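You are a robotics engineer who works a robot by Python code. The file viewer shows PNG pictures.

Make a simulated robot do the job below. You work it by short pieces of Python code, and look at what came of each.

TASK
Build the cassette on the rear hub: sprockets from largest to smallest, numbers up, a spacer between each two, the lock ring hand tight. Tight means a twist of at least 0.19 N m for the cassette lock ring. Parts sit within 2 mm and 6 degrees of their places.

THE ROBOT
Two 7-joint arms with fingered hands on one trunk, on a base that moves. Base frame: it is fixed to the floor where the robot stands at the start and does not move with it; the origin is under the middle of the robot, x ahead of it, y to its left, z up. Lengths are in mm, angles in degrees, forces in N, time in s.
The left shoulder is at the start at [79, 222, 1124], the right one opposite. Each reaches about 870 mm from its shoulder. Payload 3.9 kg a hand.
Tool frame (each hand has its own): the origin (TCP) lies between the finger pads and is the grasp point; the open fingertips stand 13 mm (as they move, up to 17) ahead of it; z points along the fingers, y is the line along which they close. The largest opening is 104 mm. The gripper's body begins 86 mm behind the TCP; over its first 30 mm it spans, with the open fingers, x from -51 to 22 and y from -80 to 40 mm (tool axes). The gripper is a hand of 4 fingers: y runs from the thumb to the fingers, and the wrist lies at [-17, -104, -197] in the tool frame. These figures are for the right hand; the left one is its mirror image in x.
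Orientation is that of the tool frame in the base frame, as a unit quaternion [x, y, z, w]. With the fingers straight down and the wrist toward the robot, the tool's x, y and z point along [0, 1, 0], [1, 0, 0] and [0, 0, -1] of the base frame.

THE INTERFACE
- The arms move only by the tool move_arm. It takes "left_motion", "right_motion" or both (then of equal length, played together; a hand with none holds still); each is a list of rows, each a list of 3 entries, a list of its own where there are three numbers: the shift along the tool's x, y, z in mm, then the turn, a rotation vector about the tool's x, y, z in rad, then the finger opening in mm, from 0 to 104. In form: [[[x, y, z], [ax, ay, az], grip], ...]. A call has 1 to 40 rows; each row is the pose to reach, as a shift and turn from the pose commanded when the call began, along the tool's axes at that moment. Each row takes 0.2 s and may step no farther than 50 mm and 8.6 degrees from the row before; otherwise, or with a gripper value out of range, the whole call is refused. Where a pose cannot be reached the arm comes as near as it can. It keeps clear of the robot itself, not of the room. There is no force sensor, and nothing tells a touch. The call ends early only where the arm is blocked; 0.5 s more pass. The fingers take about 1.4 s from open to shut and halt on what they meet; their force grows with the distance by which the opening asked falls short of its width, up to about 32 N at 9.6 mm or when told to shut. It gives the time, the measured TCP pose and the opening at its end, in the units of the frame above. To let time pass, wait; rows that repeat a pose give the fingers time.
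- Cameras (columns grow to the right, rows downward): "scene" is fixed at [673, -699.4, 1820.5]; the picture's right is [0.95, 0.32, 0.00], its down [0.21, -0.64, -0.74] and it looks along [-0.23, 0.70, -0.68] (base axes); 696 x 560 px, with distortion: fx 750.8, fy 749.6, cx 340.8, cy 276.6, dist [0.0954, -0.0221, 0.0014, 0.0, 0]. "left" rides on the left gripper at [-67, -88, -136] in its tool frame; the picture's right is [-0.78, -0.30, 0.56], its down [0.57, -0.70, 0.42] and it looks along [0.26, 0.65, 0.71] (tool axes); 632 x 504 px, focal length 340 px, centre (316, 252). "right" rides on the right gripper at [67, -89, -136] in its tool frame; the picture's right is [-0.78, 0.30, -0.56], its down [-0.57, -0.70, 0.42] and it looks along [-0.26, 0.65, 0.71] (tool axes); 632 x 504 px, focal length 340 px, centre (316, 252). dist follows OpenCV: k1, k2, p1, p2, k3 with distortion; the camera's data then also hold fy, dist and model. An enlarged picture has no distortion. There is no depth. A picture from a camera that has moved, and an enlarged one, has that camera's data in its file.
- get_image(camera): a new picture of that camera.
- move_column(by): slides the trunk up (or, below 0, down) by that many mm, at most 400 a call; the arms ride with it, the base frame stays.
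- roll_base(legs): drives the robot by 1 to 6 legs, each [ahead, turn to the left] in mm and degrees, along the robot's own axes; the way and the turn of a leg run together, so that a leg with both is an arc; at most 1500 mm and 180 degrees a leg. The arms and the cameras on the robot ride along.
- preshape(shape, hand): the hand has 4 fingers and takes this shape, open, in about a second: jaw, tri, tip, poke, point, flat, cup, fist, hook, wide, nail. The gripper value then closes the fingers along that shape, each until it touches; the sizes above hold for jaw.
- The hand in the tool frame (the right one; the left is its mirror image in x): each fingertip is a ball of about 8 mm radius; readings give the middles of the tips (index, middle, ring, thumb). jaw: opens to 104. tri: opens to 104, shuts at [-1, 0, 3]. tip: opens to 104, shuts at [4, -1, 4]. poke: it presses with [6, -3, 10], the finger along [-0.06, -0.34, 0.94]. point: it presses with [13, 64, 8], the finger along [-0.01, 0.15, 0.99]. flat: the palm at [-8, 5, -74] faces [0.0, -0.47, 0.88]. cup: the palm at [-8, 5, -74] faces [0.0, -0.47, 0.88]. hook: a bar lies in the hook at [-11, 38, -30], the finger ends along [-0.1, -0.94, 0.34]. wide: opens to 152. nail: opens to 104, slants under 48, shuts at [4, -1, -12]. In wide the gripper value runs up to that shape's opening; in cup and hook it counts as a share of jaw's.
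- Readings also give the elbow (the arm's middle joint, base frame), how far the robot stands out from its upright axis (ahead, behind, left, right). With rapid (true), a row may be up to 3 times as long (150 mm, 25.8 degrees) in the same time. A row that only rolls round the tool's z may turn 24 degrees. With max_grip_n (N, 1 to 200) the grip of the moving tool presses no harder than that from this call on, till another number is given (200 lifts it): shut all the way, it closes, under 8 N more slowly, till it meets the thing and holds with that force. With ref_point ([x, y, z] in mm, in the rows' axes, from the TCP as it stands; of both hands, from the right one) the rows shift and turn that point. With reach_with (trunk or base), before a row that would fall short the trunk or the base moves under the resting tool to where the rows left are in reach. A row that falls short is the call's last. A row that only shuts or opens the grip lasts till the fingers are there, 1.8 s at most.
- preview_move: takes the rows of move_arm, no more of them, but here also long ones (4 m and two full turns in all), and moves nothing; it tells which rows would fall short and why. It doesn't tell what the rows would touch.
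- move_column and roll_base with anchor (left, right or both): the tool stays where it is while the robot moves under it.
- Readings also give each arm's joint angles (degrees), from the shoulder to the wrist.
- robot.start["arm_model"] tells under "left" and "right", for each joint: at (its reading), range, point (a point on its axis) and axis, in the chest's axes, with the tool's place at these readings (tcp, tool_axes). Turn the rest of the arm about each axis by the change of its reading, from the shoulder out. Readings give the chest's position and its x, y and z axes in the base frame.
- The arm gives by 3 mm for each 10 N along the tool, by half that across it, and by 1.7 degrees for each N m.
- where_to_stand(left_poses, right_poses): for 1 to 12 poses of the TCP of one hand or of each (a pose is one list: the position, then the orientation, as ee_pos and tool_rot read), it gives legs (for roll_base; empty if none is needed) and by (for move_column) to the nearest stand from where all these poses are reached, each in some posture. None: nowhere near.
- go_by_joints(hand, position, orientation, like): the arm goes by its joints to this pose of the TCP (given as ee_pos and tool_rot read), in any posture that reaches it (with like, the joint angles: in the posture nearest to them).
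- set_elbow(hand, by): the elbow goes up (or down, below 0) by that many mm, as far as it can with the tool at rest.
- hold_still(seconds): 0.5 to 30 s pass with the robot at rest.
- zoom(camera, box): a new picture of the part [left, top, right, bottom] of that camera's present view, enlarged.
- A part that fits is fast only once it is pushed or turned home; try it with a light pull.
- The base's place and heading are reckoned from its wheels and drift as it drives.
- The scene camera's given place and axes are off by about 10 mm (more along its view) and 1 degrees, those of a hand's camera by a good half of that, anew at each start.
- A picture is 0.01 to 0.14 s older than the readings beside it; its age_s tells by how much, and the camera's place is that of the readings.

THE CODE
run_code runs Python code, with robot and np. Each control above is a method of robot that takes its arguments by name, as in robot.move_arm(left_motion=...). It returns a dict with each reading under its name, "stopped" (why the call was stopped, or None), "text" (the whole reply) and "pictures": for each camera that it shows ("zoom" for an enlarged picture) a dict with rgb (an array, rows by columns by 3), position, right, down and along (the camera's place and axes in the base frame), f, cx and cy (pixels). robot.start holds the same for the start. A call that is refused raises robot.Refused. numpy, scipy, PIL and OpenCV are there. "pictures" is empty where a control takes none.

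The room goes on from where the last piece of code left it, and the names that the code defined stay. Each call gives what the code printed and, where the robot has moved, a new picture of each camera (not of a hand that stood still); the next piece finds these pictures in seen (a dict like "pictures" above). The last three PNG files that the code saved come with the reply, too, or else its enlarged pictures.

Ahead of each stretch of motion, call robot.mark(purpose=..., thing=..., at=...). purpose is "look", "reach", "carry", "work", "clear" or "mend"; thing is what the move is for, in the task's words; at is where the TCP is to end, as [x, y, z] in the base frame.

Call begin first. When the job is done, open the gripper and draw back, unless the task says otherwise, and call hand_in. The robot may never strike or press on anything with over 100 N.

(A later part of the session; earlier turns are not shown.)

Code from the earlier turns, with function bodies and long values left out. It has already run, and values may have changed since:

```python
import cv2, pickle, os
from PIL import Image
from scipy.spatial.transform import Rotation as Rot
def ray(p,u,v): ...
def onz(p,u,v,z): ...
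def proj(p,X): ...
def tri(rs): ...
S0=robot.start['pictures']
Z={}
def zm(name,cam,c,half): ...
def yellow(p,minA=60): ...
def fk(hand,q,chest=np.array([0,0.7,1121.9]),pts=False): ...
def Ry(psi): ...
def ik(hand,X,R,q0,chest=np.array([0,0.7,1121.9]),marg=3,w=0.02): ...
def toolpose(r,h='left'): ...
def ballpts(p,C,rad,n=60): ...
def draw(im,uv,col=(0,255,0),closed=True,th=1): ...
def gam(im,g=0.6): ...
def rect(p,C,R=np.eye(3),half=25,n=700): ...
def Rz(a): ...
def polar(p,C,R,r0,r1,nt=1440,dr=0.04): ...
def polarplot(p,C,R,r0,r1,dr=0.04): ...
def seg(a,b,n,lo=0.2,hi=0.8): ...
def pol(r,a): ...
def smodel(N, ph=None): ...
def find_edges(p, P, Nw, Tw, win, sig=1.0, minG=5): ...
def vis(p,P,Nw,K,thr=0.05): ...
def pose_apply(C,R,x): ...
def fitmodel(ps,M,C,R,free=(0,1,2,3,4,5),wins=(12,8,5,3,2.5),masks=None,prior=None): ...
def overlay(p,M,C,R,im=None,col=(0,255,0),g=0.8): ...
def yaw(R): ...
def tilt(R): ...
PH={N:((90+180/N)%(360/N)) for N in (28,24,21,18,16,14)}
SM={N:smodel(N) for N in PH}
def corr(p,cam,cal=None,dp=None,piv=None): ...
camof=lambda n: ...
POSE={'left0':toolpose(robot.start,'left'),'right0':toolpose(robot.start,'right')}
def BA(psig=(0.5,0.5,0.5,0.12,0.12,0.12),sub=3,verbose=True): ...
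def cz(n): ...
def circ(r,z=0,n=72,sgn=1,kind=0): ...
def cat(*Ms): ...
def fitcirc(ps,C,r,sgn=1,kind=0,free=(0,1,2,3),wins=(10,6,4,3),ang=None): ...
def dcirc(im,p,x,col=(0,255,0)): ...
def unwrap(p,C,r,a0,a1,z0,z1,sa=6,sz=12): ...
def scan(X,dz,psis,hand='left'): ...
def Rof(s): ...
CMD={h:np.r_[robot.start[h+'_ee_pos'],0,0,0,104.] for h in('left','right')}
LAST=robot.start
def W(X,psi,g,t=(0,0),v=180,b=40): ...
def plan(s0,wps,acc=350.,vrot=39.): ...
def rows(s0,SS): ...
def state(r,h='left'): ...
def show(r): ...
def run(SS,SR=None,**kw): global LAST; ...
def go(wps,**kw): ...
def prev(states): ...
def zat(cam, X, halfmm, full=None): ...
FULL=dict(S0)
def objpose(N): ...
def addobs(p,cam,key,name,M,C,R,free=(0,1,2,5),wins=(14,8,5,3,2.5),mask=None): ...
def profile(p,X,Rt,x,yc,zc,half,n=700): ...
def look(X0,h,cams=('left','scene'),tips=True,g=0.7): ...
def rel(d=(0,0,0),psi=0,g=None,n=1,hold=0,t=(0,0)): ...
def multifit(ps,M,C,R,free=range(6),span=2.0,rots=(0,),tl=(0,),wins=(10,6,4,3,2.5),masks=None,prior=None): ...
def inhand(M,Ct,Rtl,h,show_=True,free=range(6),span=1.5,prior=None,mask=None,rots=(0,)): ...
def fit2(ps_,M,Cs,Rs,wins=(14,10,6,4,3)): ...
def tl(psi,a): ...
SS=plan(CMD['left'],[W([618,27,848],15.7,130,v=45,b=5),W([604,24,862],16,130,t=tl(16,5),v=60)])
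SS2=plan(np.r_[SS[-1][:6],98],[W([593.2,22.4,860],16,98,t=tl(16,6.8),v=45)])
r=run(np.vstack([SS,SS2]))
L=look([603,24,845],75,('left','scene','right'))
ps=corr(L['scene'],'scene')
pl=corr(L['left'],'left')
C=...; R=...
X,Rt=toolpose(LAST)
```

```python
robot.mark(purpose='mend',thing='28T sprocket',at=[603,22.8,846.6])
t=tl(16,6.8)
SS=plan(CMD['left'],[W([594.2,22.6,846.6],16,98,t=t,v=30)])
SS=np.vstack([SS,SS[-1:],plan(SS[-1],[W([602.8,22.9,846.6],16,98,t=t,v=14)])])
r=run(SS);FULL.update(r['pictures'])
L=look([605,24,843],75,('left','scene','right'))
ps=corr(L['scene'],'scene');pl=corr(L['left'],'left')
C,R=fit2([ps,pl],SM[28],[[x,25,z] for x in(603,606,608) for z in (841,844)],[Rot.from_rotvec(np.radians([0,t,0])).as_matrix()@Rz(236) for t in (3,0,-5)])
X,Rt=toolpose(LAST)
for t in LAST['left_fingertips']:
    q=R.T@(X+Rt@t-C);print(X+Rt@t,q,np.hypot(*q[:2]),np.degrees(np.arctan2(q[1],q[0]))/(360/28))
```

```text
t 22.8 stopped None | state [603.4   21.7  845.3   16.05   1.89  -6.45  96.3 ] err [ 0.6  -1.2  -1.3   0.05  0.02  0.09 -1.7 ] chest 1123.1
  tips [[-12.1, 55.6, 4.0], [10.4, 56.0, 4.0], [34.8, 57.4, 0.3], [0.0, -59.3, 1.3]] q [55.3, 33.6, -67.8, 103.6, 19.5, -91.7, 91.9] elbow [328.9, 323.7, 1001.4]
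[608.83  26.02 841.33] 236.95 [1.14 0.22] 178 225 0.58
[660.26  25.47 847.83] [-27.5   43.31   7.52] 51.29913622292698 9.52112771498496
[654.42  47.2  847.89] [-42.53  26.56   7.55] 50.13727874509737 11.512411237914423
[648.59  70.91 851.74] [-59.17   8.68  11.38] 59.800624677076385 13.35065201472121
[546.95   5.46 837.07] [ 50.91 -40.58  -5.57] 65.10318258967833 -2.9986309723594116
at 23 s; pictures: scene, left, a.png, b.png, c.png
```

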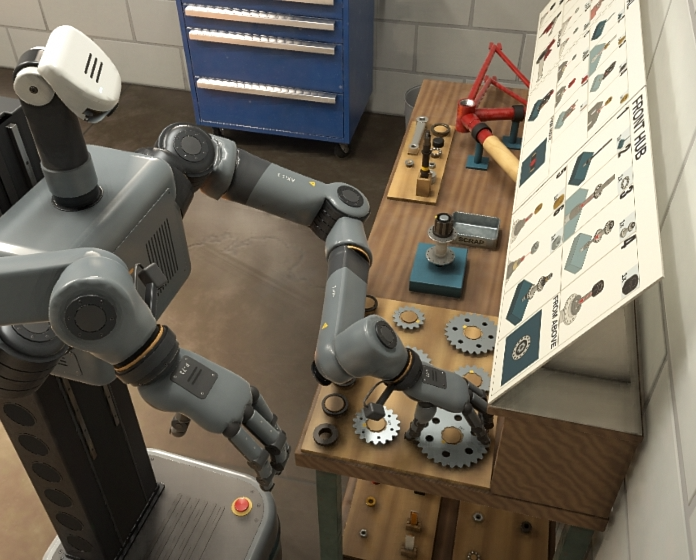

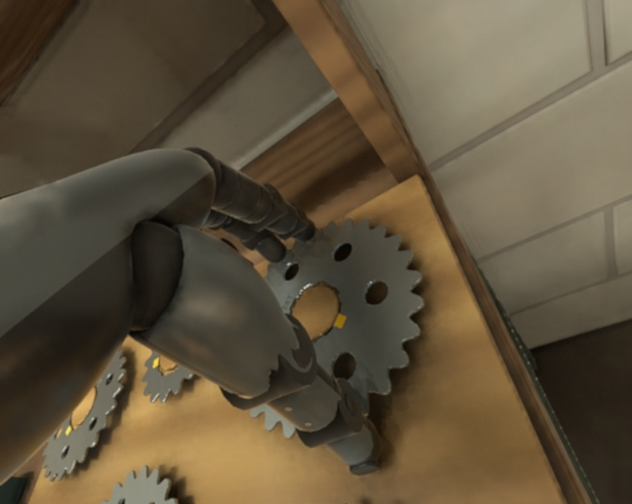

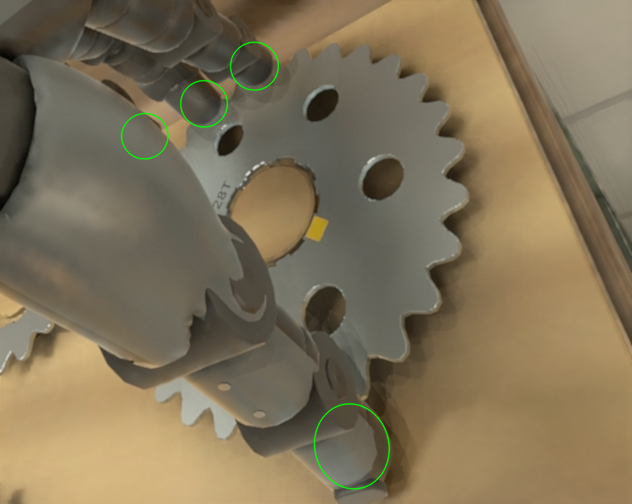

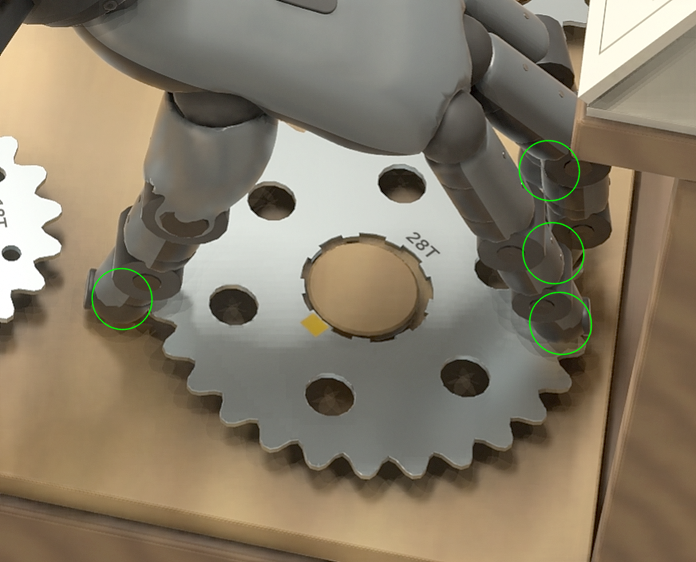

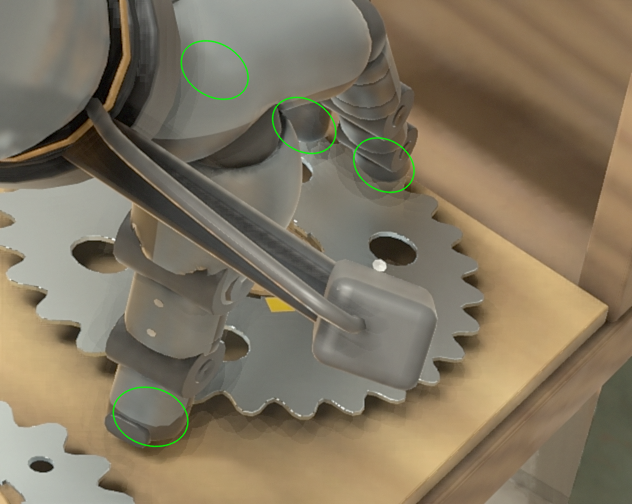

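```python
robot.mark(purpose='mend',thing='28T sprocket',at=[608.4,25.7,836])
t=tl(16,6.8)
SS=plan(CMD['left'],[W([604,23.5,851],16,98,t=t,v=30)])
SS2=plan(np.r_[SS[-1][:6],126],[W([608.4,25.7,846],18.2,126,v=30,b=3),W([608.4,25.7,835.6],18.2,126,v=30)])
SS2=np.vstack([np.r_[SS[-1][:6],126],SS2])
r=run(np.vstack([SS,SS2]));FULL.update(r['pictures'])
L=look([608,25,841],75,('left','scene'))
C,R,i=multifit([corr(L['left'],'left')],SM[28],np.array([608.8,26,841.3]),Rz(237));print(C,yaw(R),tilt(R),i['inl'],i['n'],i['med'])
X,Rt=toolpose(LAST)
for t in LAST['left_fingertips']:
    q=R.T@(X+Rt@t-C);print(X+Rt@t,q,np.hypot(*q[:2]),np.degrees(np.arctan2(q[1],q[0]))/(360/28))
```

```text
t 24.7 stopped None | state [608.7   25.   834.2   18.23  -0.09   0.07 127.3 ] err [ 0.3  -0.7  -1.4   0.03 -0.09  0.07  1.3 ] chest 1123.1
  tips [[-12.9, 70.3, -3.5], [11.1, 71.1, -3.1], [36.5, 70.7, -5.8], [-0.4, -71.5, -3.9]] q [55.3, 31.8, -64.5, 99.2, 26.2, -91.7, 89.7] elbow [330.6, 309.9, 1000.0]
[608.05  24.74 841.63] 236.73144966790747 [ 0.14 -0.18] 131 139 0.29
[679.51  34.75 837.6 ] [-47.56  54.27  -3.88] 72.16167493985213 10.206832678597161
[672.76  57.79 837.17] [-63.13  35.99  -4.4 ] 72.66352036644582 11.691033266303632
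[664.44  81.8  839.84] [-78.63  15.85  -1.83] 80.21522774272798 13.113608329206716
[540.92   2.26 838.22] [ 55.63 -43.79  -3.5 ] 70.79510976794033 -2.9716177942478144
at 25 s; pictures: scene, left, a.png, b.png
```

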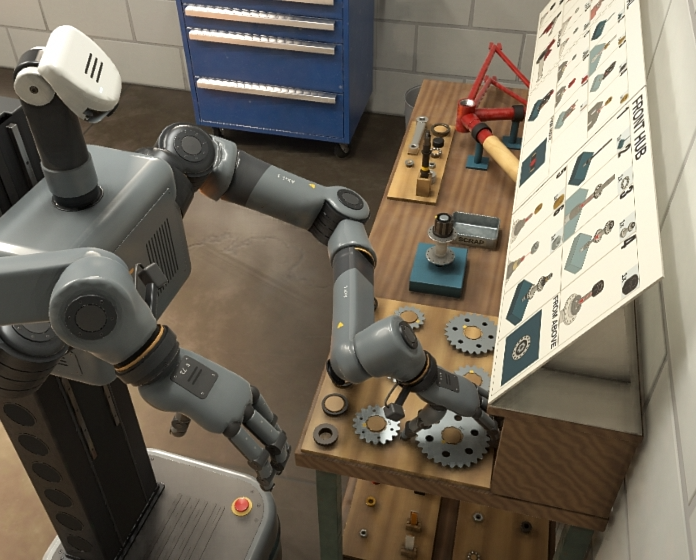

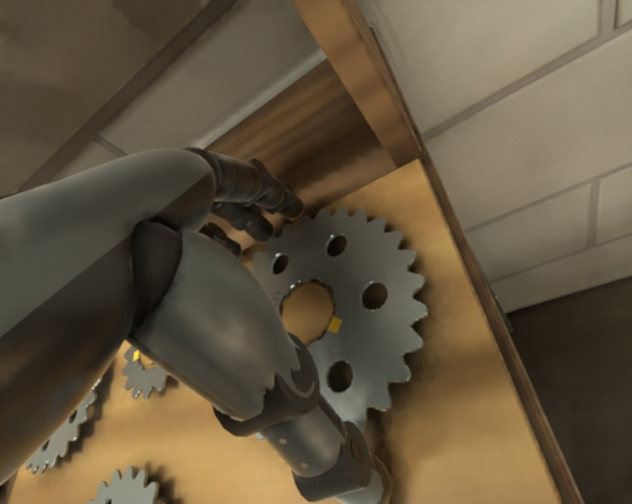

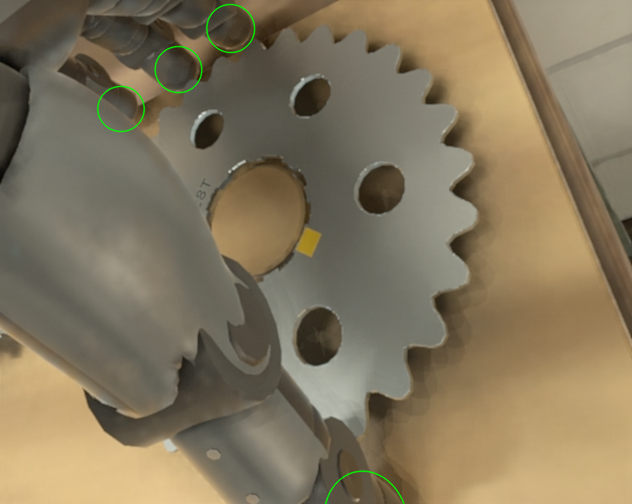

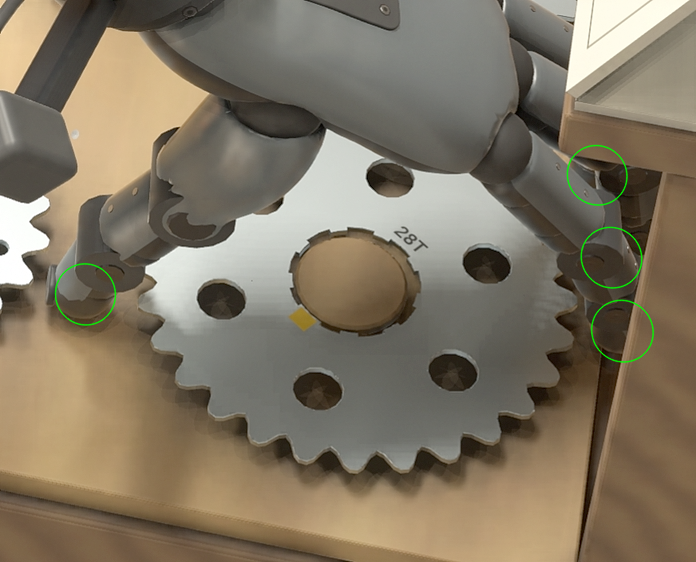

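```python
robot.mark(purpose='reach',thing='28T sprocket',at=[607.9,25.5,837])
SS=np.vstack([rel((-0.5,-0.2,0.3),g=118),rel((-0.5,-0.2,1.2),g=112),rel((-0.5,-0.2,1.4),g=106),rel((-0.5,-0.2,1.4),g=94,hold=1)])
r=run(SS,max_grip_n=12);FULL.update(r['pictures'])
def tipsrel(C,R,N):
    X,Rt=toolpose(LAST)
    for t in LAST['left_fingertips']:
        q=R.T@(X+Rt@t-C);print('  tip z %.1f depth %.1f r %.1f tooth-phase %.2f'%((X+Rt@t)[2],q[2],np.hypot(*q[:2]),((np.degrees(np.arctan2(q[1],q[0]))-PH.get(N,0))/(360/N))%1))
L=look([608,25,841],75,('left','scene','right'))
C,R,i=multifit([corr(L['left'],'left')],SM[28],C,R);print(C,yaw(R),tilt(R),i['inl'],i['n'],i['med']);tipsrel(C,R,28)
```

```text
t 26.7 stopped None | state [606.7   25.1  836.3   18.23   0.05  -0.32 114.2 ] err [-1.2  -0.4  -0.7   0.03  0.05 -0.32 20.2 ] chest 1123.1
  tips [[-13.3, 63.8, -0.2], [11.3, 66.1, 0.1], [34.4, 59.0, 0.2], [0.4, -60.9, 0.1]] q [55.4, 31.9, -64.5, 99.5, 26.0, -92.0, 89.9] elbow [328.6, 310.8, 999.8]
[609.14  25.72 841.62] 237.09242668406722 [ 0.02 -0.15] 133 144 0.27
  tip z 836.9 depth -4.8 r 62.7 tooth-phase 0.54
  tip z 836.6 depth -5.1 r 64.6 tooth-phase 0.27
  tip z 836.4 depth -5.3 r 66.2 tooth-phase 0.92
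  tip z 835.9 depth -5.7 r 63.4 tooth-phase 0.44
at 27 s; pictures: scene, left, a.png, b.png, c.png
```

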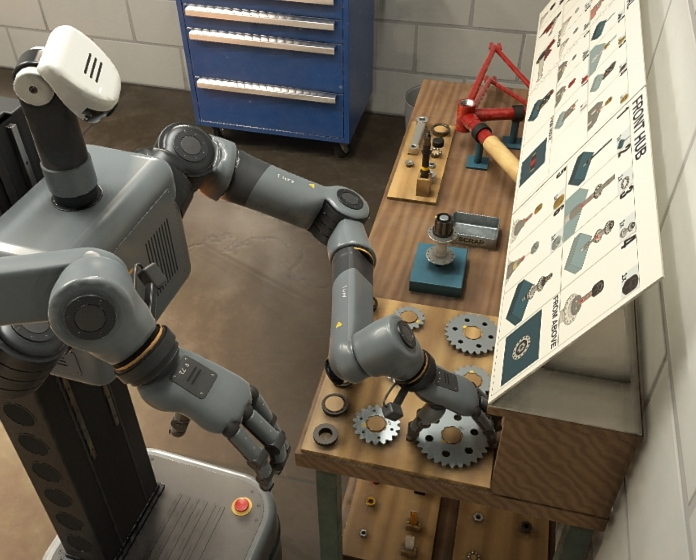

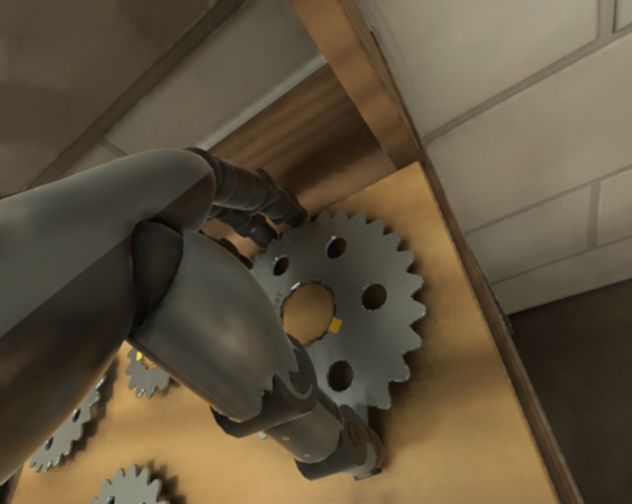

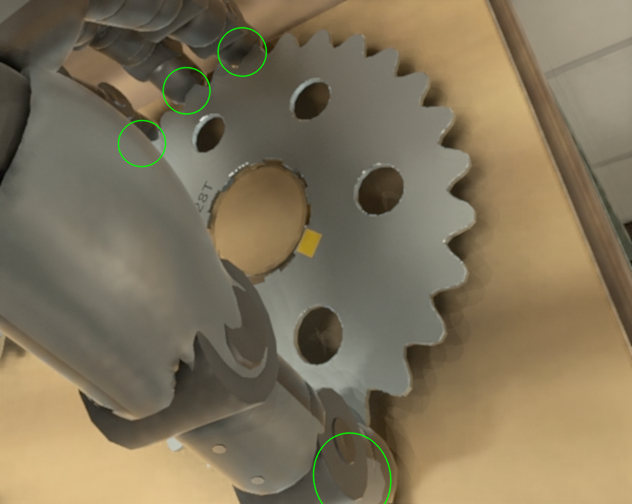

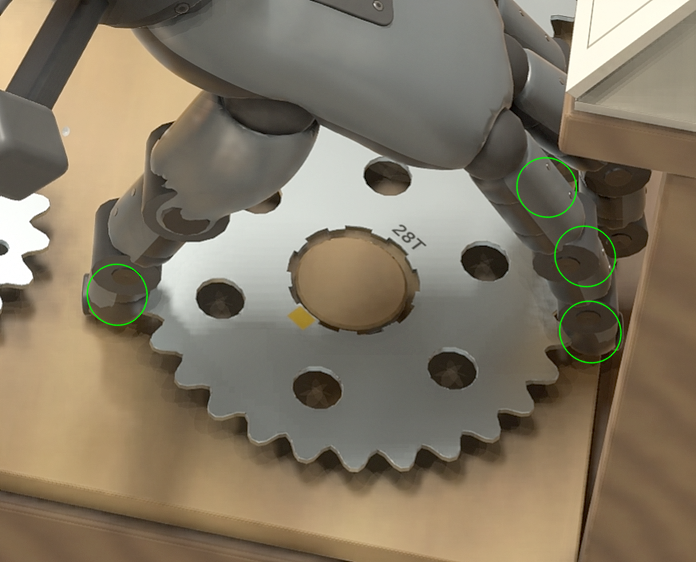

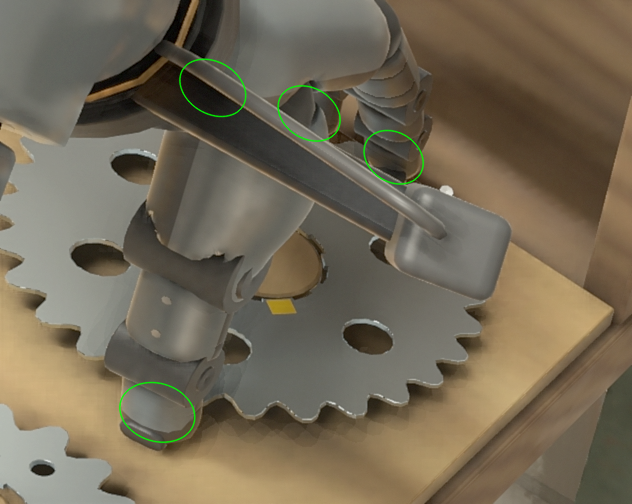

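```python
X,Rt=toolpose(LAST);Ct,Rtl=Rt.T@(C-X),Rt.T@R;print(Ct)
robot.mark(purpose='carry',thing='28T sprocket',at=[607.9,25.5,840])
r=run(rel((0,0,3),n=2));FULL.update(r['pictures'])
Ct,Rtl,p=inhand(SM[28],Ct,Rtl,62);X,Rt=toolpose(LAST);tipsrel(X+Rt@Ct,Rt@Rtl,28)
```

```text
[-0.18  2.54 -5.31]
t 27.4 stopped None | state [609.1   25.3  838.5   18.23  -0.09   0.07 112.2 ] err [ 1.2  -0.2  -1.5   0.03 -0.09  0.07 18.2 ] chest 1123.1
  tips [[-13.4, 63.4, -0.1], [11.0, 64.0, -0.6], [34.4, 59.0, 0.2], [0.6, -62.1, -0.4]] q [55.5, 31.9, -64.2, 99.6, 26.4, -92.2, 89.7] elbow [328.6, 310.8, 999.8]
part [608.2   25.86 840.94] yaw 237.53 tilt [0.2  0.06] | in tool [ 0.81 -0.68 -2.44] fit 122 132 0.27
  tip z 838.5 depth -2.2 r 65.6 tooth-phase 0.47
  tip z 839.0 depth -1.7 r 65.5 tooth-phase 0.14
  tip z 838.2 depth -2.6 r 68.5 tooth-phase 0.73
  tip z 839.0 depth -2.2 r 61.4 tooth-phase 0.46
at 27 s; pictures: scene, a.png
```

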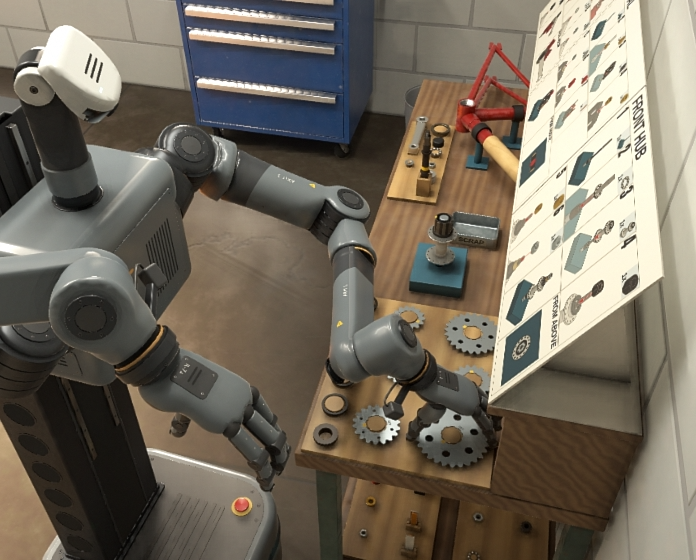

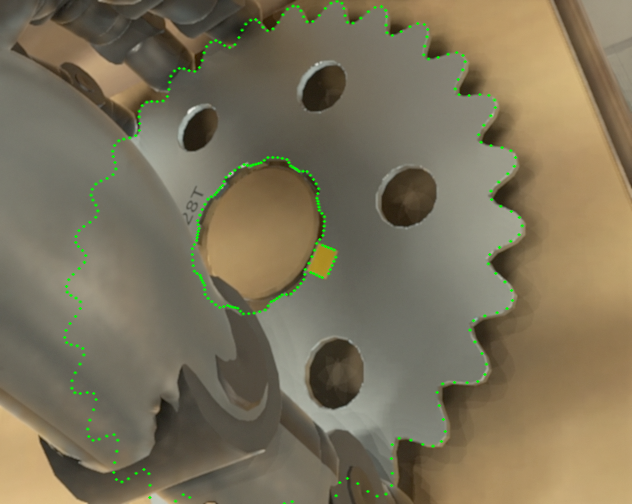

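```python
def mount(p,X,Rt): return Rt.T@(p['position']-X),Rt.T@np.c_[p['right'],p['down'],p['along']]
print(mount(S0['left'],*POSE['left0'])[0],mount(Z['l1_28'],*POSE['l1'])[0],mount(p,*toolpose(LAST))[0])
print(p['position'],L['left']['position'])
MT,MR=mount(S0['left'],*POSE['left0']);print(MR,mount(Z['l1_28'],*POSE['l1'])[1])
def attool(p,X=np.zeros(3),Rt=np.eye(3)):
    q=dict(p);Rc=Rt@MR;q.update(position=X+Rt@MT,right=Rc[:,0],down=Rc[:,1],along=Rc[:,2]);return q
for pp in (L['left'],p):
    c,r_,i=multifit([corr(attool(pp,X,Rt),'left')],SM[28],X+Rt@Ct,Rt@Rtl,span=2);print(Rt.T@(c-X),yaw(r_),tilt(r_),i['inl'],i['n'])
```

```text
[ -67.5   -87.92 -135.45] [ -66.28  -89.56 -136.78] [ -66.82  -89.98 -136.18]
[544.7 -66.1 974.9] [544.  -67.3 973.6]
[[-0.78  0.57  0.26]
 [-0.3  -0.7   0.65]
 [ 0.55  0.42  0.72]] [[-0.78  0.57  0.26]
 [-0.29 -0.7   0.65]
 [ 0.56  0.43  0.71]]
[ 0.35  1.86 -2.6 ] 237.134922545469 [0.54 0.17] 133 144
[ 0.21  1.13 -1.55] 237.50029995335575 [0.33 0.06] 122 133
at 27 s; pictures: none, as the robot has not moved
```

```python
MT=np.array([-67,-88.5,-136.])
MR=Rot.from_matrix([mount(S0['left'],*POSE['left0'])[1],mount(Z['l1_28'],*POSE['l1'])[1],mount(p,*toolpose(LAST))[1]]).mean().as_matrix()
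pb=L['scene'];pa=zat('scene',np.array([608,25,841.]),75)
for pp in(pb,pa):
    c,r_,i=fitmodel([corr(pp,'scene')],SM[28],np.array([608.8,25.6,841.]),Rz(237.2),free=(0,2,3,4,5),wins=(8,5,3,2.5));print(c,yaw(r_),tilt(r_),i['inl'],i['n'])
d=np.clip(128+2*(pa['rgb'].astype(int)-pb['rgb'].astype(int)),0,255).astype(np.uint8);Image.fromarray(d).save('a.png');Image.fromarray(gam(pa['rgb'],.7)).save('b.png')
```

```text
[608.45  25.6  842.34] 237.15565423023818 [-0.28  0.89] 108 116
[608.22  25.6  842.49] 237.54967742595773 [0.04 0.56] 108 114
at 27 s; pictures: a.png, b.png
```

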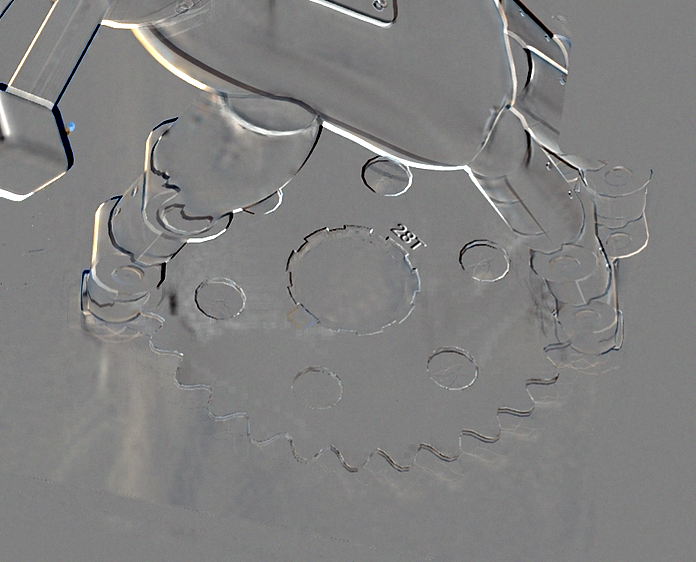

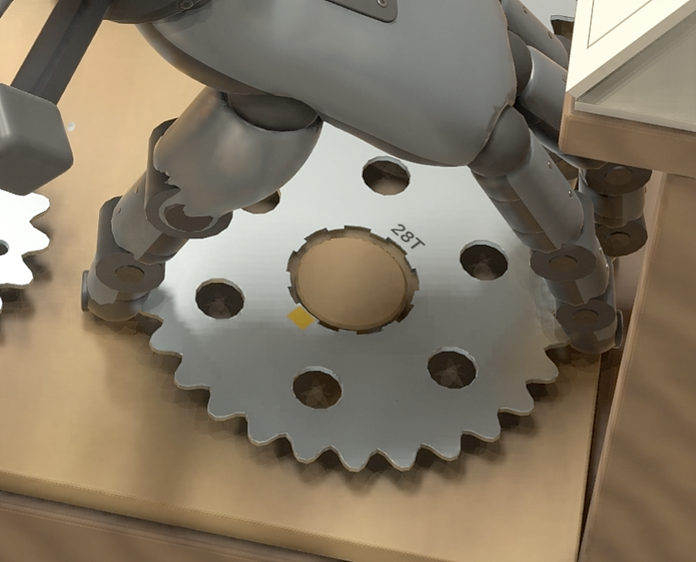

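```python
r=run(rel((0,0,3),n=2));FULL.update(r['pictures'])
def inhand(M,Ct,Rtl,h,show_=True,free=range(6),span=1.5,prior=None,mask=None,rots=(0,)):
    X,Rt=toolpose(LAST);C=X+Rt@Ct;R=Rt@Rtl
    p=zat('left',C,h);pc=corr(attool(p,X,Rt),'left')
    C,R,i=multifit([pc],M,C,R,free=free,span=span,prior=prior,masks=[mask],rots=rots)
    Ct,Rtl=Rt.T@(C-X),Rt.T@R
    print('part',C,'yaw',round(yaw(R),2),'tilt',tilt(R),'| in tool',Ct,'fit',i['inl'],i['n'],i['med'])
    if show_: Image.fromarray(overlay(pc,M,C,R,g=0.7)).save('a.png')
    return Ct,Rtl,p
Ct,Rtl,p=inhand(SM[28],np.array([0.7,0.5,-2.1]),Rtl,62);X,Rt=toolpose(LAST);tipsrel(X+Rt@Ct,Rt@Rtl,28)
pb=pa;pa=zat('scene',np.array([608,25,841.]),75)
c,r_,i=fitmodel([corr(pa,'scene')],SM[28],np.array([608.3,25.6,844.]),Rz(237.5),free=(0,2,3,4,5),wins=(10,8,5,3,2.5));print(c,yaw(r_),tilt(r_),i['inl'],i['n'])
Image.fromarray(gam(pa['rgb'],.7)).save('b.png')
```

```text
t 28.3 stopped None | state [606.    23.3  842.5   18.23  -0.13  -0.19  93.  ] err [-1.9  -2.2  -0.5   0.03 -0.13 -0.19 -1.  ] chest 1123.2
  tips [[-12.0, 53.7, 3.1], [11.0, 60.5, 0.8], [35.0, 58.3, 1.0], [-0.7, -52.1, 2.8]] q [55.7, 31.9, -63.9, 99.8, 26.5, -92.6, 89.5] elbow [332.6, 310.9, 1003.1]
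part [603.12  21.53 847.1 ] yaw 235.72 tilt [ 0.48 -0.69] | in tool [-0.79 -3.28 -4.6 ] fit 40 55 0.96
  tip z 839.6 depth -7.1 r 58.1 tooth-phase 0.71
  tip z 841.8 depth -5.2 r 64.9 tooth-phase 0.39
  tip z 841.5 depth -5.8 r 71.2 tooth-phase 0.92
  tip z 839.6 depth -7.7 r 48.8 tooth-phase 0.59
[608.12  25.6  845.12] 239.78890930843937 [4.61 4.26] 29 43
at 28 s; pictures: scene, left, a.png, b.png
```

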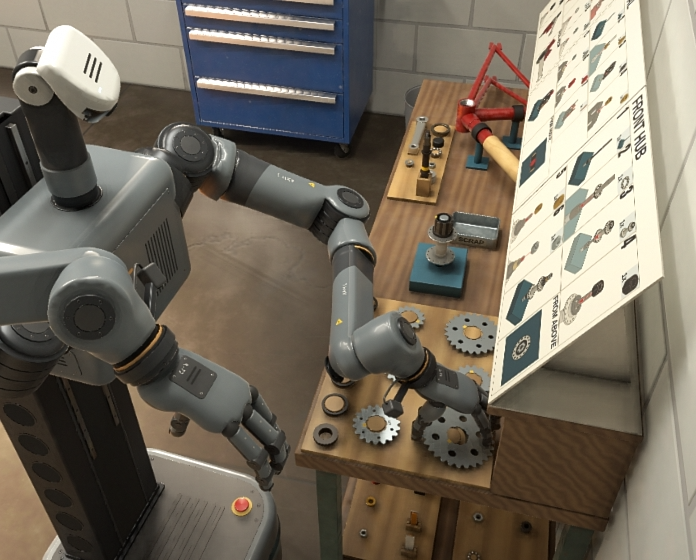

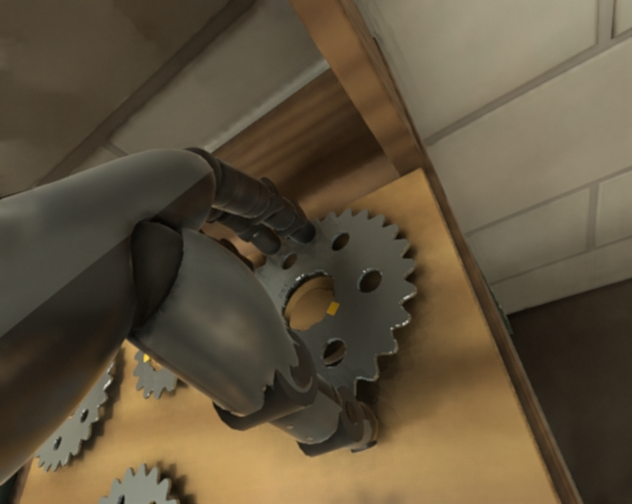

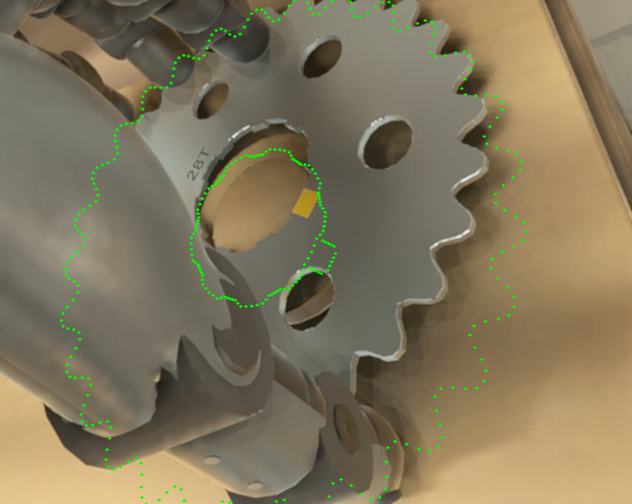

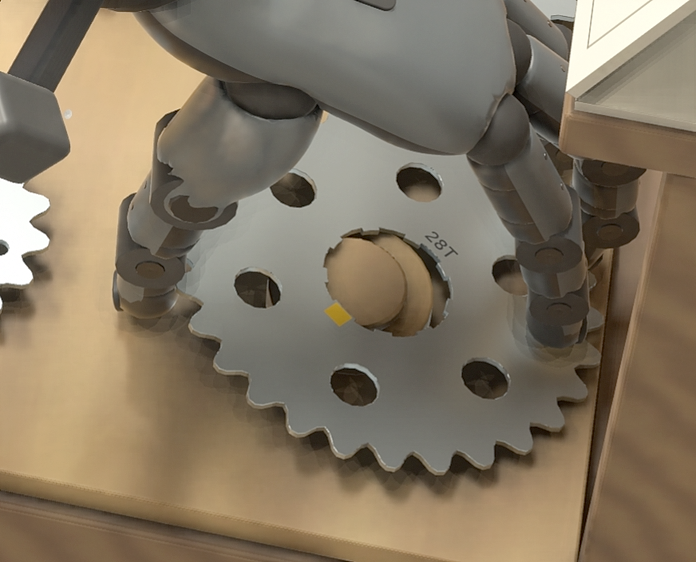

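```python
L=look([615,25,843],75,('left','scene','right'))
ps=corr(L['scene'],'scene');pl=corr(attool(L['left'],X,Rt),'left')
C,e=tri([ray(ps,*proj(ps,onz(corr(pa,'scene'),388,282,845))[0]),ray(pl,*proj(pl,onz(corr(attool(p,X,Rt),'left'),254,187,845))[0])]);print(C,e)
Rs=[Rot.from_rotvec(np.radians([a,t,0])).as_matrix()@Rz(y) for t in (9,12) for a in (0,3) for y in(236,239)]
Cs,Rs_=fit2([ps],SM[28],[C],Rs);Cl,Rl=fit2([pl],SM[28],[C,Cs],Rs+[Rs_]);tipsrel(Cl,Rl,28)
P=Cl+SM[28][0]@Rl.T;print(P[:,2].min(),P[:,2].max())
print(os.listdir('pics')[-5:],len(os.listdir('pics')))
```

```text
[617.23  29.01 838.21] [1.4022474182423044, 1.4022474182422056]
[617.41  26.17 844.98] 237.84 [8.77 2.91] 114 125 0.31
[616.78  26.62 840.94] 237.7 [8.68 2.69] 125 140 0.3
  tip z 839.6 depth 5.4 r 43.7 tooth-phase 0.24
  tip z 841.8 depth 8.6 r 49.8 tooth-phase 0.47
  tip z 841.5 depth 7.9 r 58.2 tooth-phase 0.35
  tip z 839.6 depth -11.4 r 62.4 tooth-phase 0.49
831.6422792573942 850.238927518456
['060_left.png', '000_right.json', '126_right.png', '125_zoom.json', '031_zoom.png'] 298
at 28 s; pictures: a.png, b.png, c.png
```

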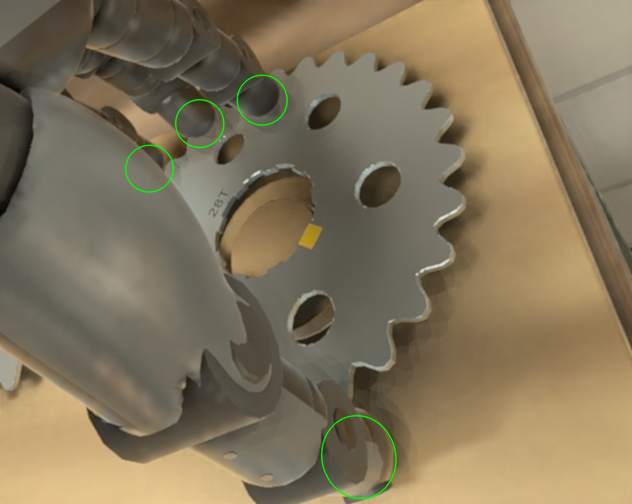

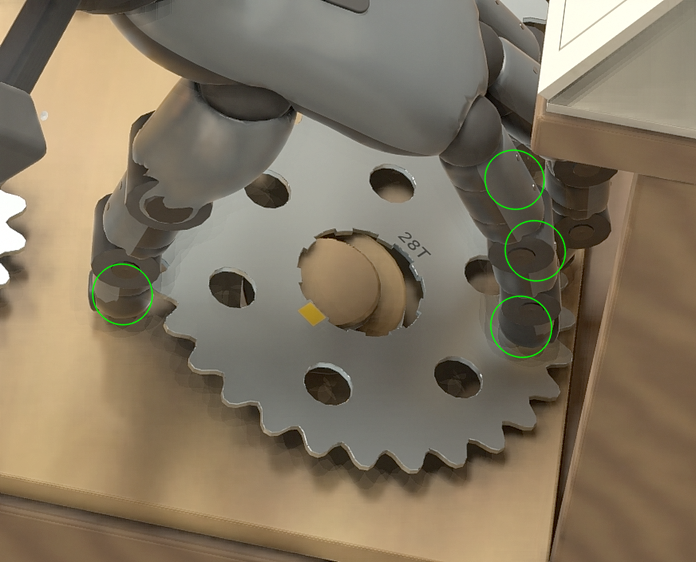

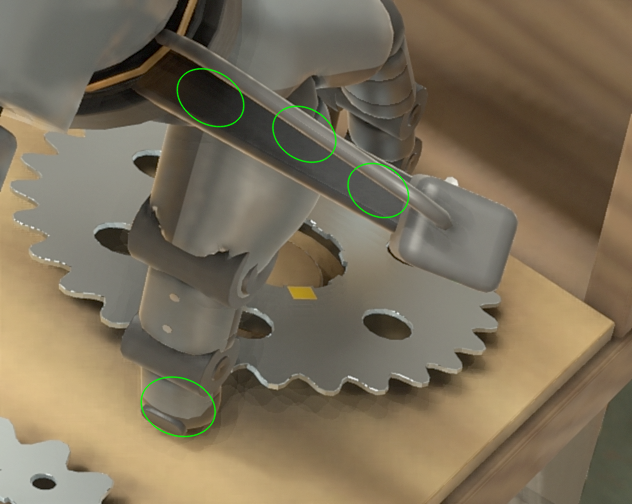

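```python
import json,glob
fs=sorted(glob.glob('pics/*_left.json'));print(len(fs));print(open(fs[1]).read()[:600])
ee=[[461.3,401.4,1146.5],[609.8,25.6,865.4],[608.3,24.9,842.4],[609.4,26.6,838.8],[608.3,23.6,834.7],[606.4,23.7,839.2],[603.5,25.3,857.5],[608.8,24.8,835.6],[618.8,27,834],[606.9,23.5,831.1],[621.1,26.8,832.4],[593.3,23.3,860.3],[603.4,21.7,845.3],[608.7,25,834.2],[606.7,25.1,836.3],[606,23.3,842.5]]
prevp=None;out=[]
for f in fs:
    j=json.load(open(f));pos=np.array(j['position']);Rc=np.c_[j['right'],j['down'],j['along']];Rt_=Rc@MR.T
    tcp=pos-Rt_@MT
    if prevp is None or np.linalg.norm(pos-prevp)>0.01: print(f,tcp,np.degrees(np.arctan2(Rt_[1,1],Rt_[0,1])).round(2),min(ee,key=lambda e:np.linalg.norm(e-tcp)))
    prevp=pos
```

```text
20
{"position": [373.0, 333.9, 1281.7], "right": [-0.2962, -0.7768, -0.5558], "down": [-0.7019, 0.5716, -0.4249], "along": [0.6478, 0.2642, -0.7145], "f": 339.8, "cx": 316.0, "cy": 252.0, "age_s": 0.036}
pics/000_left.json [ 461.53  400.89 1145.72] -0.0 [461.3, 401.4, 1146.5]
pics/044_left.json [608.99  26.19 866.5 ] 16.08 [609.8, 25.6, 865.4]
pics/052_left.json [608.41  25.91 842.61] 15.97 [608.3, 24.9, 842.4]
pics/060_left.json [607.83  25.81 839.95] 16.0 [609.4, 26.6, 838.8]
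pics/065_left.json [607.    23.8  835.81] 15.1 [606.7, 25.1, 836.3]
pics/070_left.json [605.83  23.4  839.1 ] 15.03 [606.4, 23.7, 839.2]
pics/073_left.json [602.98  24.98 859.3 ] 15.04 [603.5, 25.3, 857.5]
pics/081_left.json [608.26  24.8  836.1 ] 15.63 [608.8, 24.8, 835.6]
pics/086_left.json [619.11  27.3  836.18] 15.63 [618.8, 27, 834]
pics/090_left.json [607.78  24.1  832.52] 15.57 [606.9, 23.5, 831.1]
pics/094_left.json [607.79  23.51 832.56] 15.52 [606.9, 23.5, 831.1]
pics/099_left.json [619.24  27.34 834.11] 15.63 [618.8, 27, 834]
pics/104_left.json [591.09  22.93 860.37] 16.03 [593.3, 23.3, 860.3]
pics/109_left.json [602.25  21.73 846.37] 16.06 [603.4, 21.7, 845.3]
pics/113_left.json [607.41  24.72 835.71] 18.23 [606.7, 25.1, 836.3]
pics/118_left.json [607.87  24.41 838.23] 18.19 [606.4, 23.7, 839.2]
pics/121_left.json [607.57  24.9  838.58] 18.25 [606.4, 23.7, 839.2]
pics/126_left.json [606.93  24.13 844.49] 18.21 [606, 23.3, 842.5]
at 28 s; pictures: none, as the robot has not moved
```

```python
robot.mark(purpose='mend',thing='28T sprocket',at=[616,7.7,847.5])
SS=np.vstack([rel((0.5,0,2),g=104),rel((2,0,5),g=114)])
SS=np.vstack([SS,plan(SS[-1],[W([612.5,17,851],10,114,v=40,b=5),W([616,7.7,847.5],0,114,v=40)])])
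r=run(SS);FULL.update(r['pictures'])
def tp(): 
    # best guess of the true tool pose: commanded position, measured orientation
    return CMD['left'][:3].copy(),toolpose(LAST)[1]
def both(M,N,Cg,Rs,h=75):
    L=look(Cg,h,('left','scene','right'));X,Rt=tp()
    pl=corr(attool(L['left'],X,Rt),'left');ps=corr(L['scene'],'scene')
    Cs=[np.array(Cg)+d for d in [(0,0,0),(2,0,0),(-2,0,0),(0,0,2),(0,0,-2)]]
    print('scene',end=' ');fit2([ps],M,Cs[:3],Rs)
    print('left',end=' ');C,R=fit2([pl],M,Cs,Rs);print('in tool',Rt.T@(C-X))
    for t in LAST['left_fingertips']:
        q=R.T@(X+Rt@t-C);print('  tip z %.1f depth %.1f r %.1f dir %.0f'%((X+Rt@t)[2],q[2],np.hypot(*q[:2]),np.degrees(np.arctan2(*(X+Rt@t-C)[1::-1]))))
    return C,R
Rtl_=lambda a,b,y: Rot.from_rotvec(np.radians([-b,a,0])).as_matrix()@Rz(y)
C,R=both(SM[28],28,[617.3,26,843],[Rtl_(8.7,2.8,237.8),Rtl_(9,1,237.8)])
```

```text
t 29.7 stopped None | state [616.1    6.2  846.3   -0.24   0.32  -0.16 115.5 ] err [ 0.1  -1.5  -1.2  -0.24  0.32 -0.16  1.5 ] chest 1122.3
  tips [[-13.1, 64.5, 0.3], [11.0, 65.1, 0.4], [35.2, 64.6, -2.1], [-0.4, -64.8, -2.4]] q [57.1, 35.0, -64.8, 100.6, 30.3, -80.2, 74.5] elbow [331.9, 321.6, 1012.8]
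scene [621.38  40.68 826.16] 237.29 [7.75 8.96] 92 112 0.55
left [622.6   30.19 842.48] 237.58 [8.46 3.13] 107 114 0.27
in tool [22.49  6.49  5.17]
  tip z 847.3 depth 11.4 r 67.3 dir -32
  tip z 847.3 depth 12.8 r 58.5 dir -11
  tip z 850.0 depth 16.7 r 57.6 dir 12
  tip z 849.7 depth -4.6 r 75.1 dir -162
at 30 s; pictures: scene, left, a.png, b.png, c.png
```

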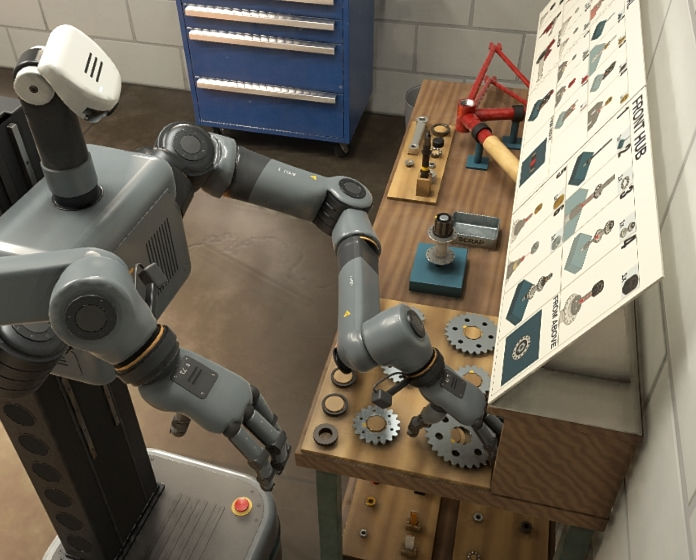

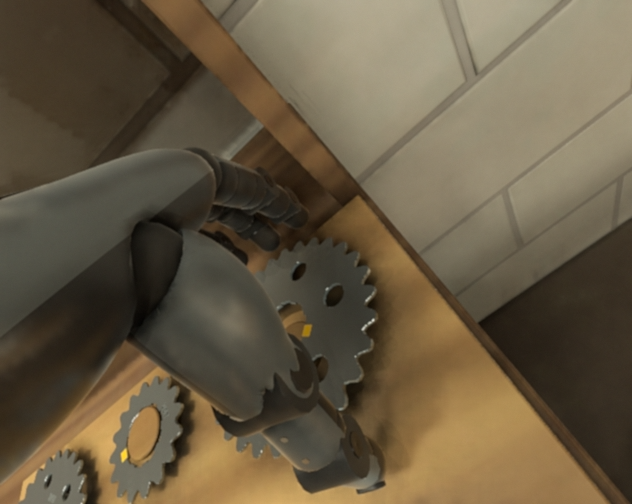

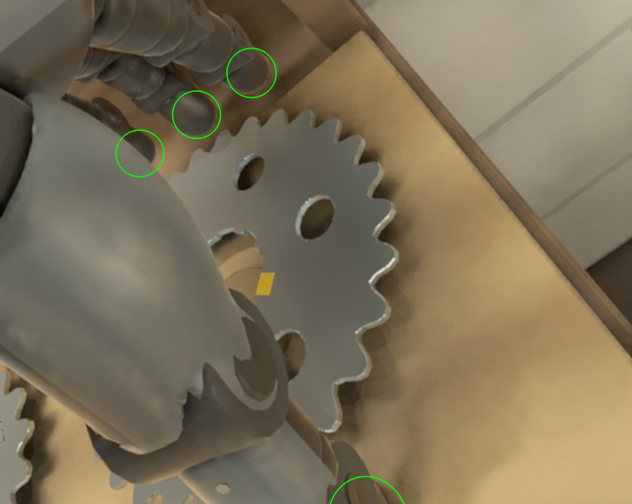

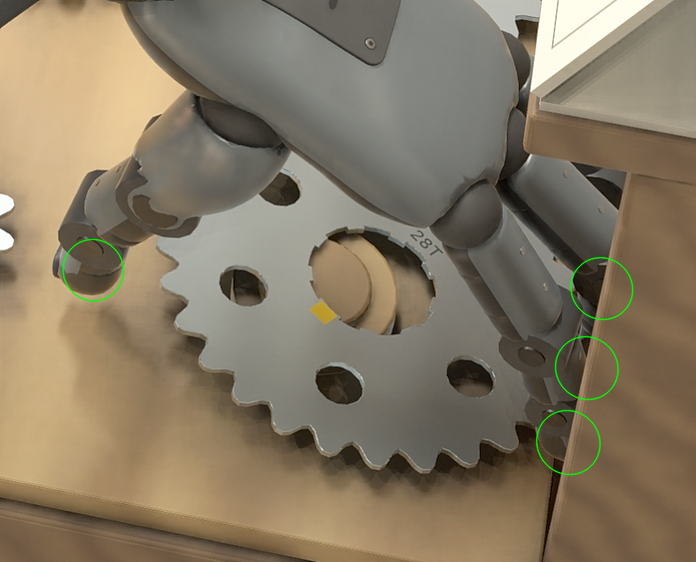

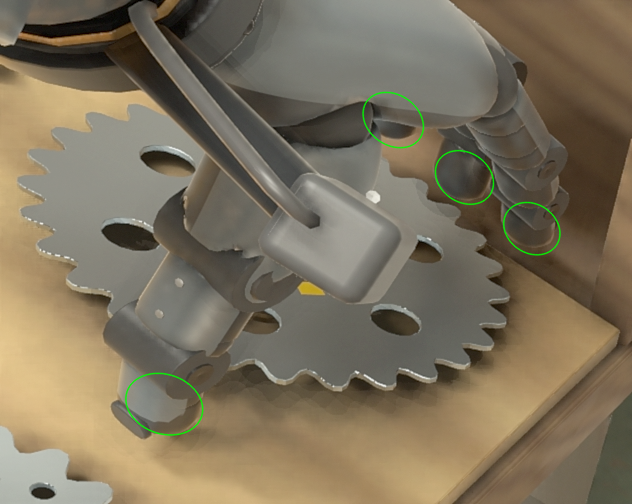

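```python
sl=corr(Z['sc_lock2'],'scene');a=onz(sl,113,512,830.8);print(a,[proj(sl,a-[0,0,d])[0] for d in (6,8,10)])
robot.mark(purpose='mend',thing='28T sprocket',at=[629,9.3,835.2])
t=tl(0,-3.3);CMD['left'][6]=120
SS=plan(CMD['left'],[W([625.5,9.3,847],0,120,t=tl(0,-2),v=35,b=2),W([625.5,9.3,837.5],0,120,t=t,v=30)])
SS=np.vstack([SS,SS[-1:],plan(SS[-1],[W([627.6,9.3,837.5],0,120,t=t,v=10,b=0.5),W([629.3,9.3,835.2],0,120,t=t,v=8)])])
r=run(SS);FULL.update(r['pictures'])
C,R=both(SM[28],28,[624,30.5,843],[Rtl_(8.5,3,237.6),Rtl_(6,2,237.6),Rtl_(4,1.5,237.6)])
```

```text
[387.36 -64.04 830.8 ] [array([114.43, 529.97]), array([114.9 , 535.93]), array([115.37, 541.88])]
t 31.6 stopped None | state [628.5    9.4  835.4   -0.25  -0.16   3.08 118.8 ] err [-0.8   0.1   0.2  -0.25 -0.16 -0.22 -1.2 ] chest 1122.3
  tips [[-13.2, 65.9, -2.3], [11.6, 67.8, -0.8], [36.5, 68.2, -4.0], [0.0, -68.4, -3.5]] q [57.8, 33.2, -64.0, 95.0, 34.1, -78.3, 71.4] elbow [335.4, 315.5, 1011.5]
scene [623.22  29.55 843.54] 238.55 [8.51 3.41] 107 119 0.22
left [623.47  30.4  842.08] 238.48 [8.39 3.14] 91 98 0.18
in tool [21.05 -6.29 -6.62]
  tip z 834.0 depth 0.6 r 80.0 dir -26
  tip z 832.3 depth 0.6 r 74.9 dir -8
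  tip z 835.4 depth 5.1 r 75.9 dir 12
  tip z 842.4 depth -10.0 r 64.9 dir -162
at 32 s; pictures: scene, left, a.png, b.png, c.png
```

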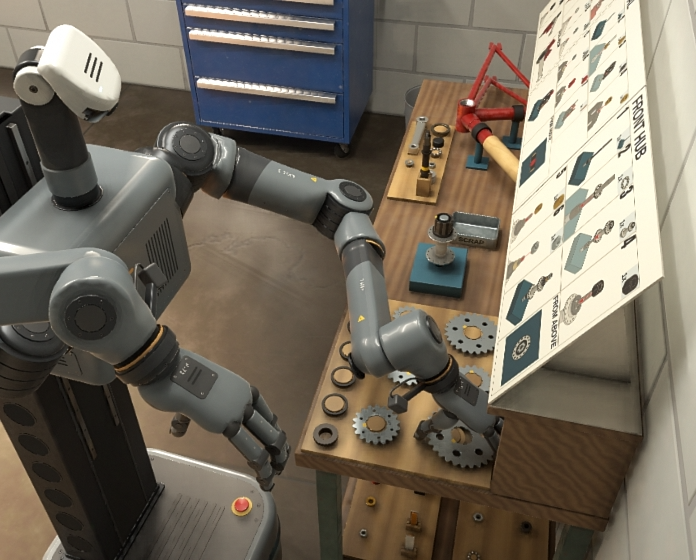

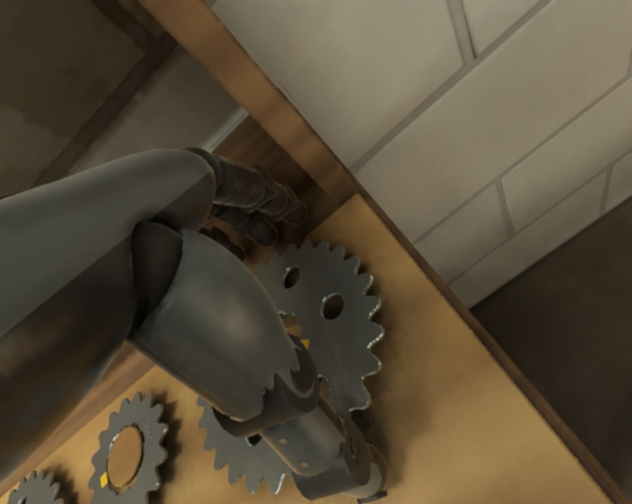

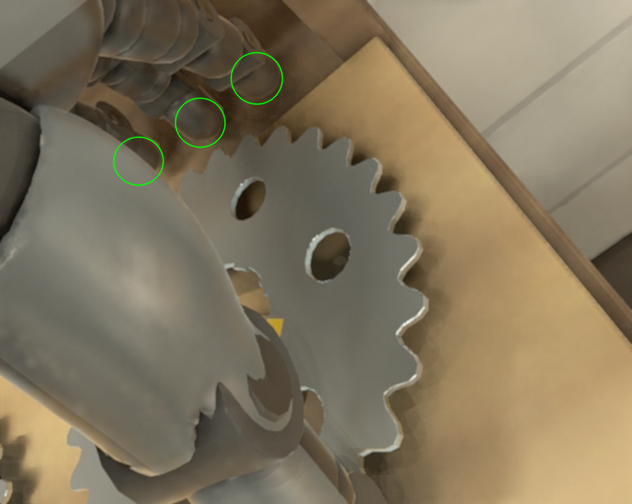

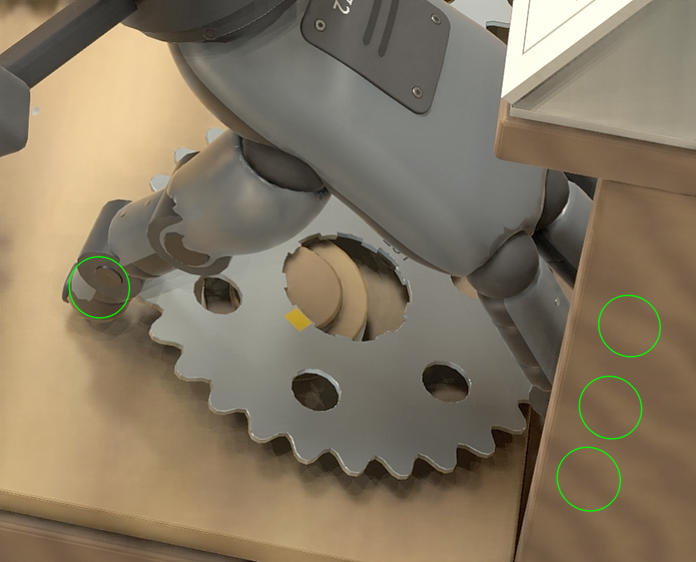

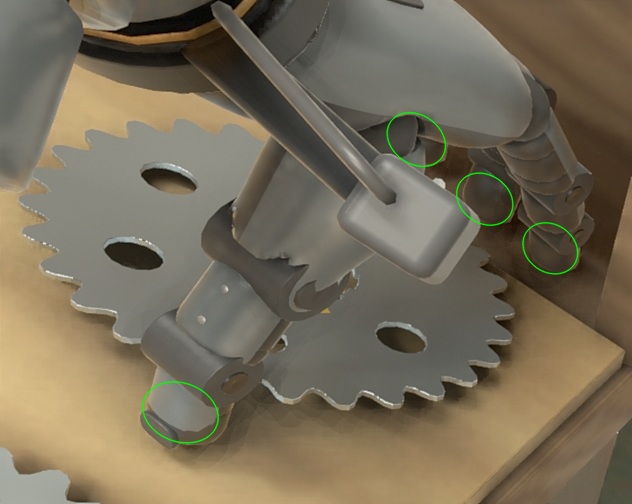

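```python
robot.mark(purpose='mend',thing='28T sprocket',at=[624.3,12.4,839.5])
SS=plan(CMD['left'],[W([624.3,12.4,839.3],0,120,t=(-4,5),v=20)])
s=SS[-1].copy();ex=[s.copy()]
for g in (114,108,108): s=s.copy();s[6]=g;ex.append(s)
r=run(np.vstack([SS]+ex),max_grip_n=5);FULL.update(r['pictures'])
C,R=both(SM[28],28,[624,30.5,843],[Rtl_(8.5,3,238.5),Rtl_(6,2,238.5),Rtl_(4,1.5,238.5)])
```

```text
t 34.1 stopped None | state [624.7   13.   838.3   -0.33  -3.8    5.12 111.9 ] err [ 0.4   0.6  -1.   -0.33  0.2   0.12  3.9 ] chest 1122.3
  tips [[-11.7, 60.1, 1.2], [11.7, 63.4, 2.1], [34.7, 61.2, -1.2], [-1.7, -61.1, 0.0]] q [56.3, 34.9, -61.3, 96.9, 37.0, -77.1, 70.9] elbow [329.2, 324.7, 1011.3]
scene [624.87  29.85 843.56] 239.29 [9.25 2.49] 103 111 0.31
left [624.86  30.75 841.44] 238.94 [8.6  2.86] 107 114 0.33
in tool [18.17  0.26 -3.39]
  tip z 833.5 depth -0.4 r 67.0 dir -27
  tip z 830.8 depth -1.5 r 63.7 dir -7
  tip z 832.7 depth 1.3 r 63.2 dir 15
  tip z 844.8 depth -6.8 r 64.2 dir -162
at 34 s; pictures: scene, left, a.png, b.png, c.png
```

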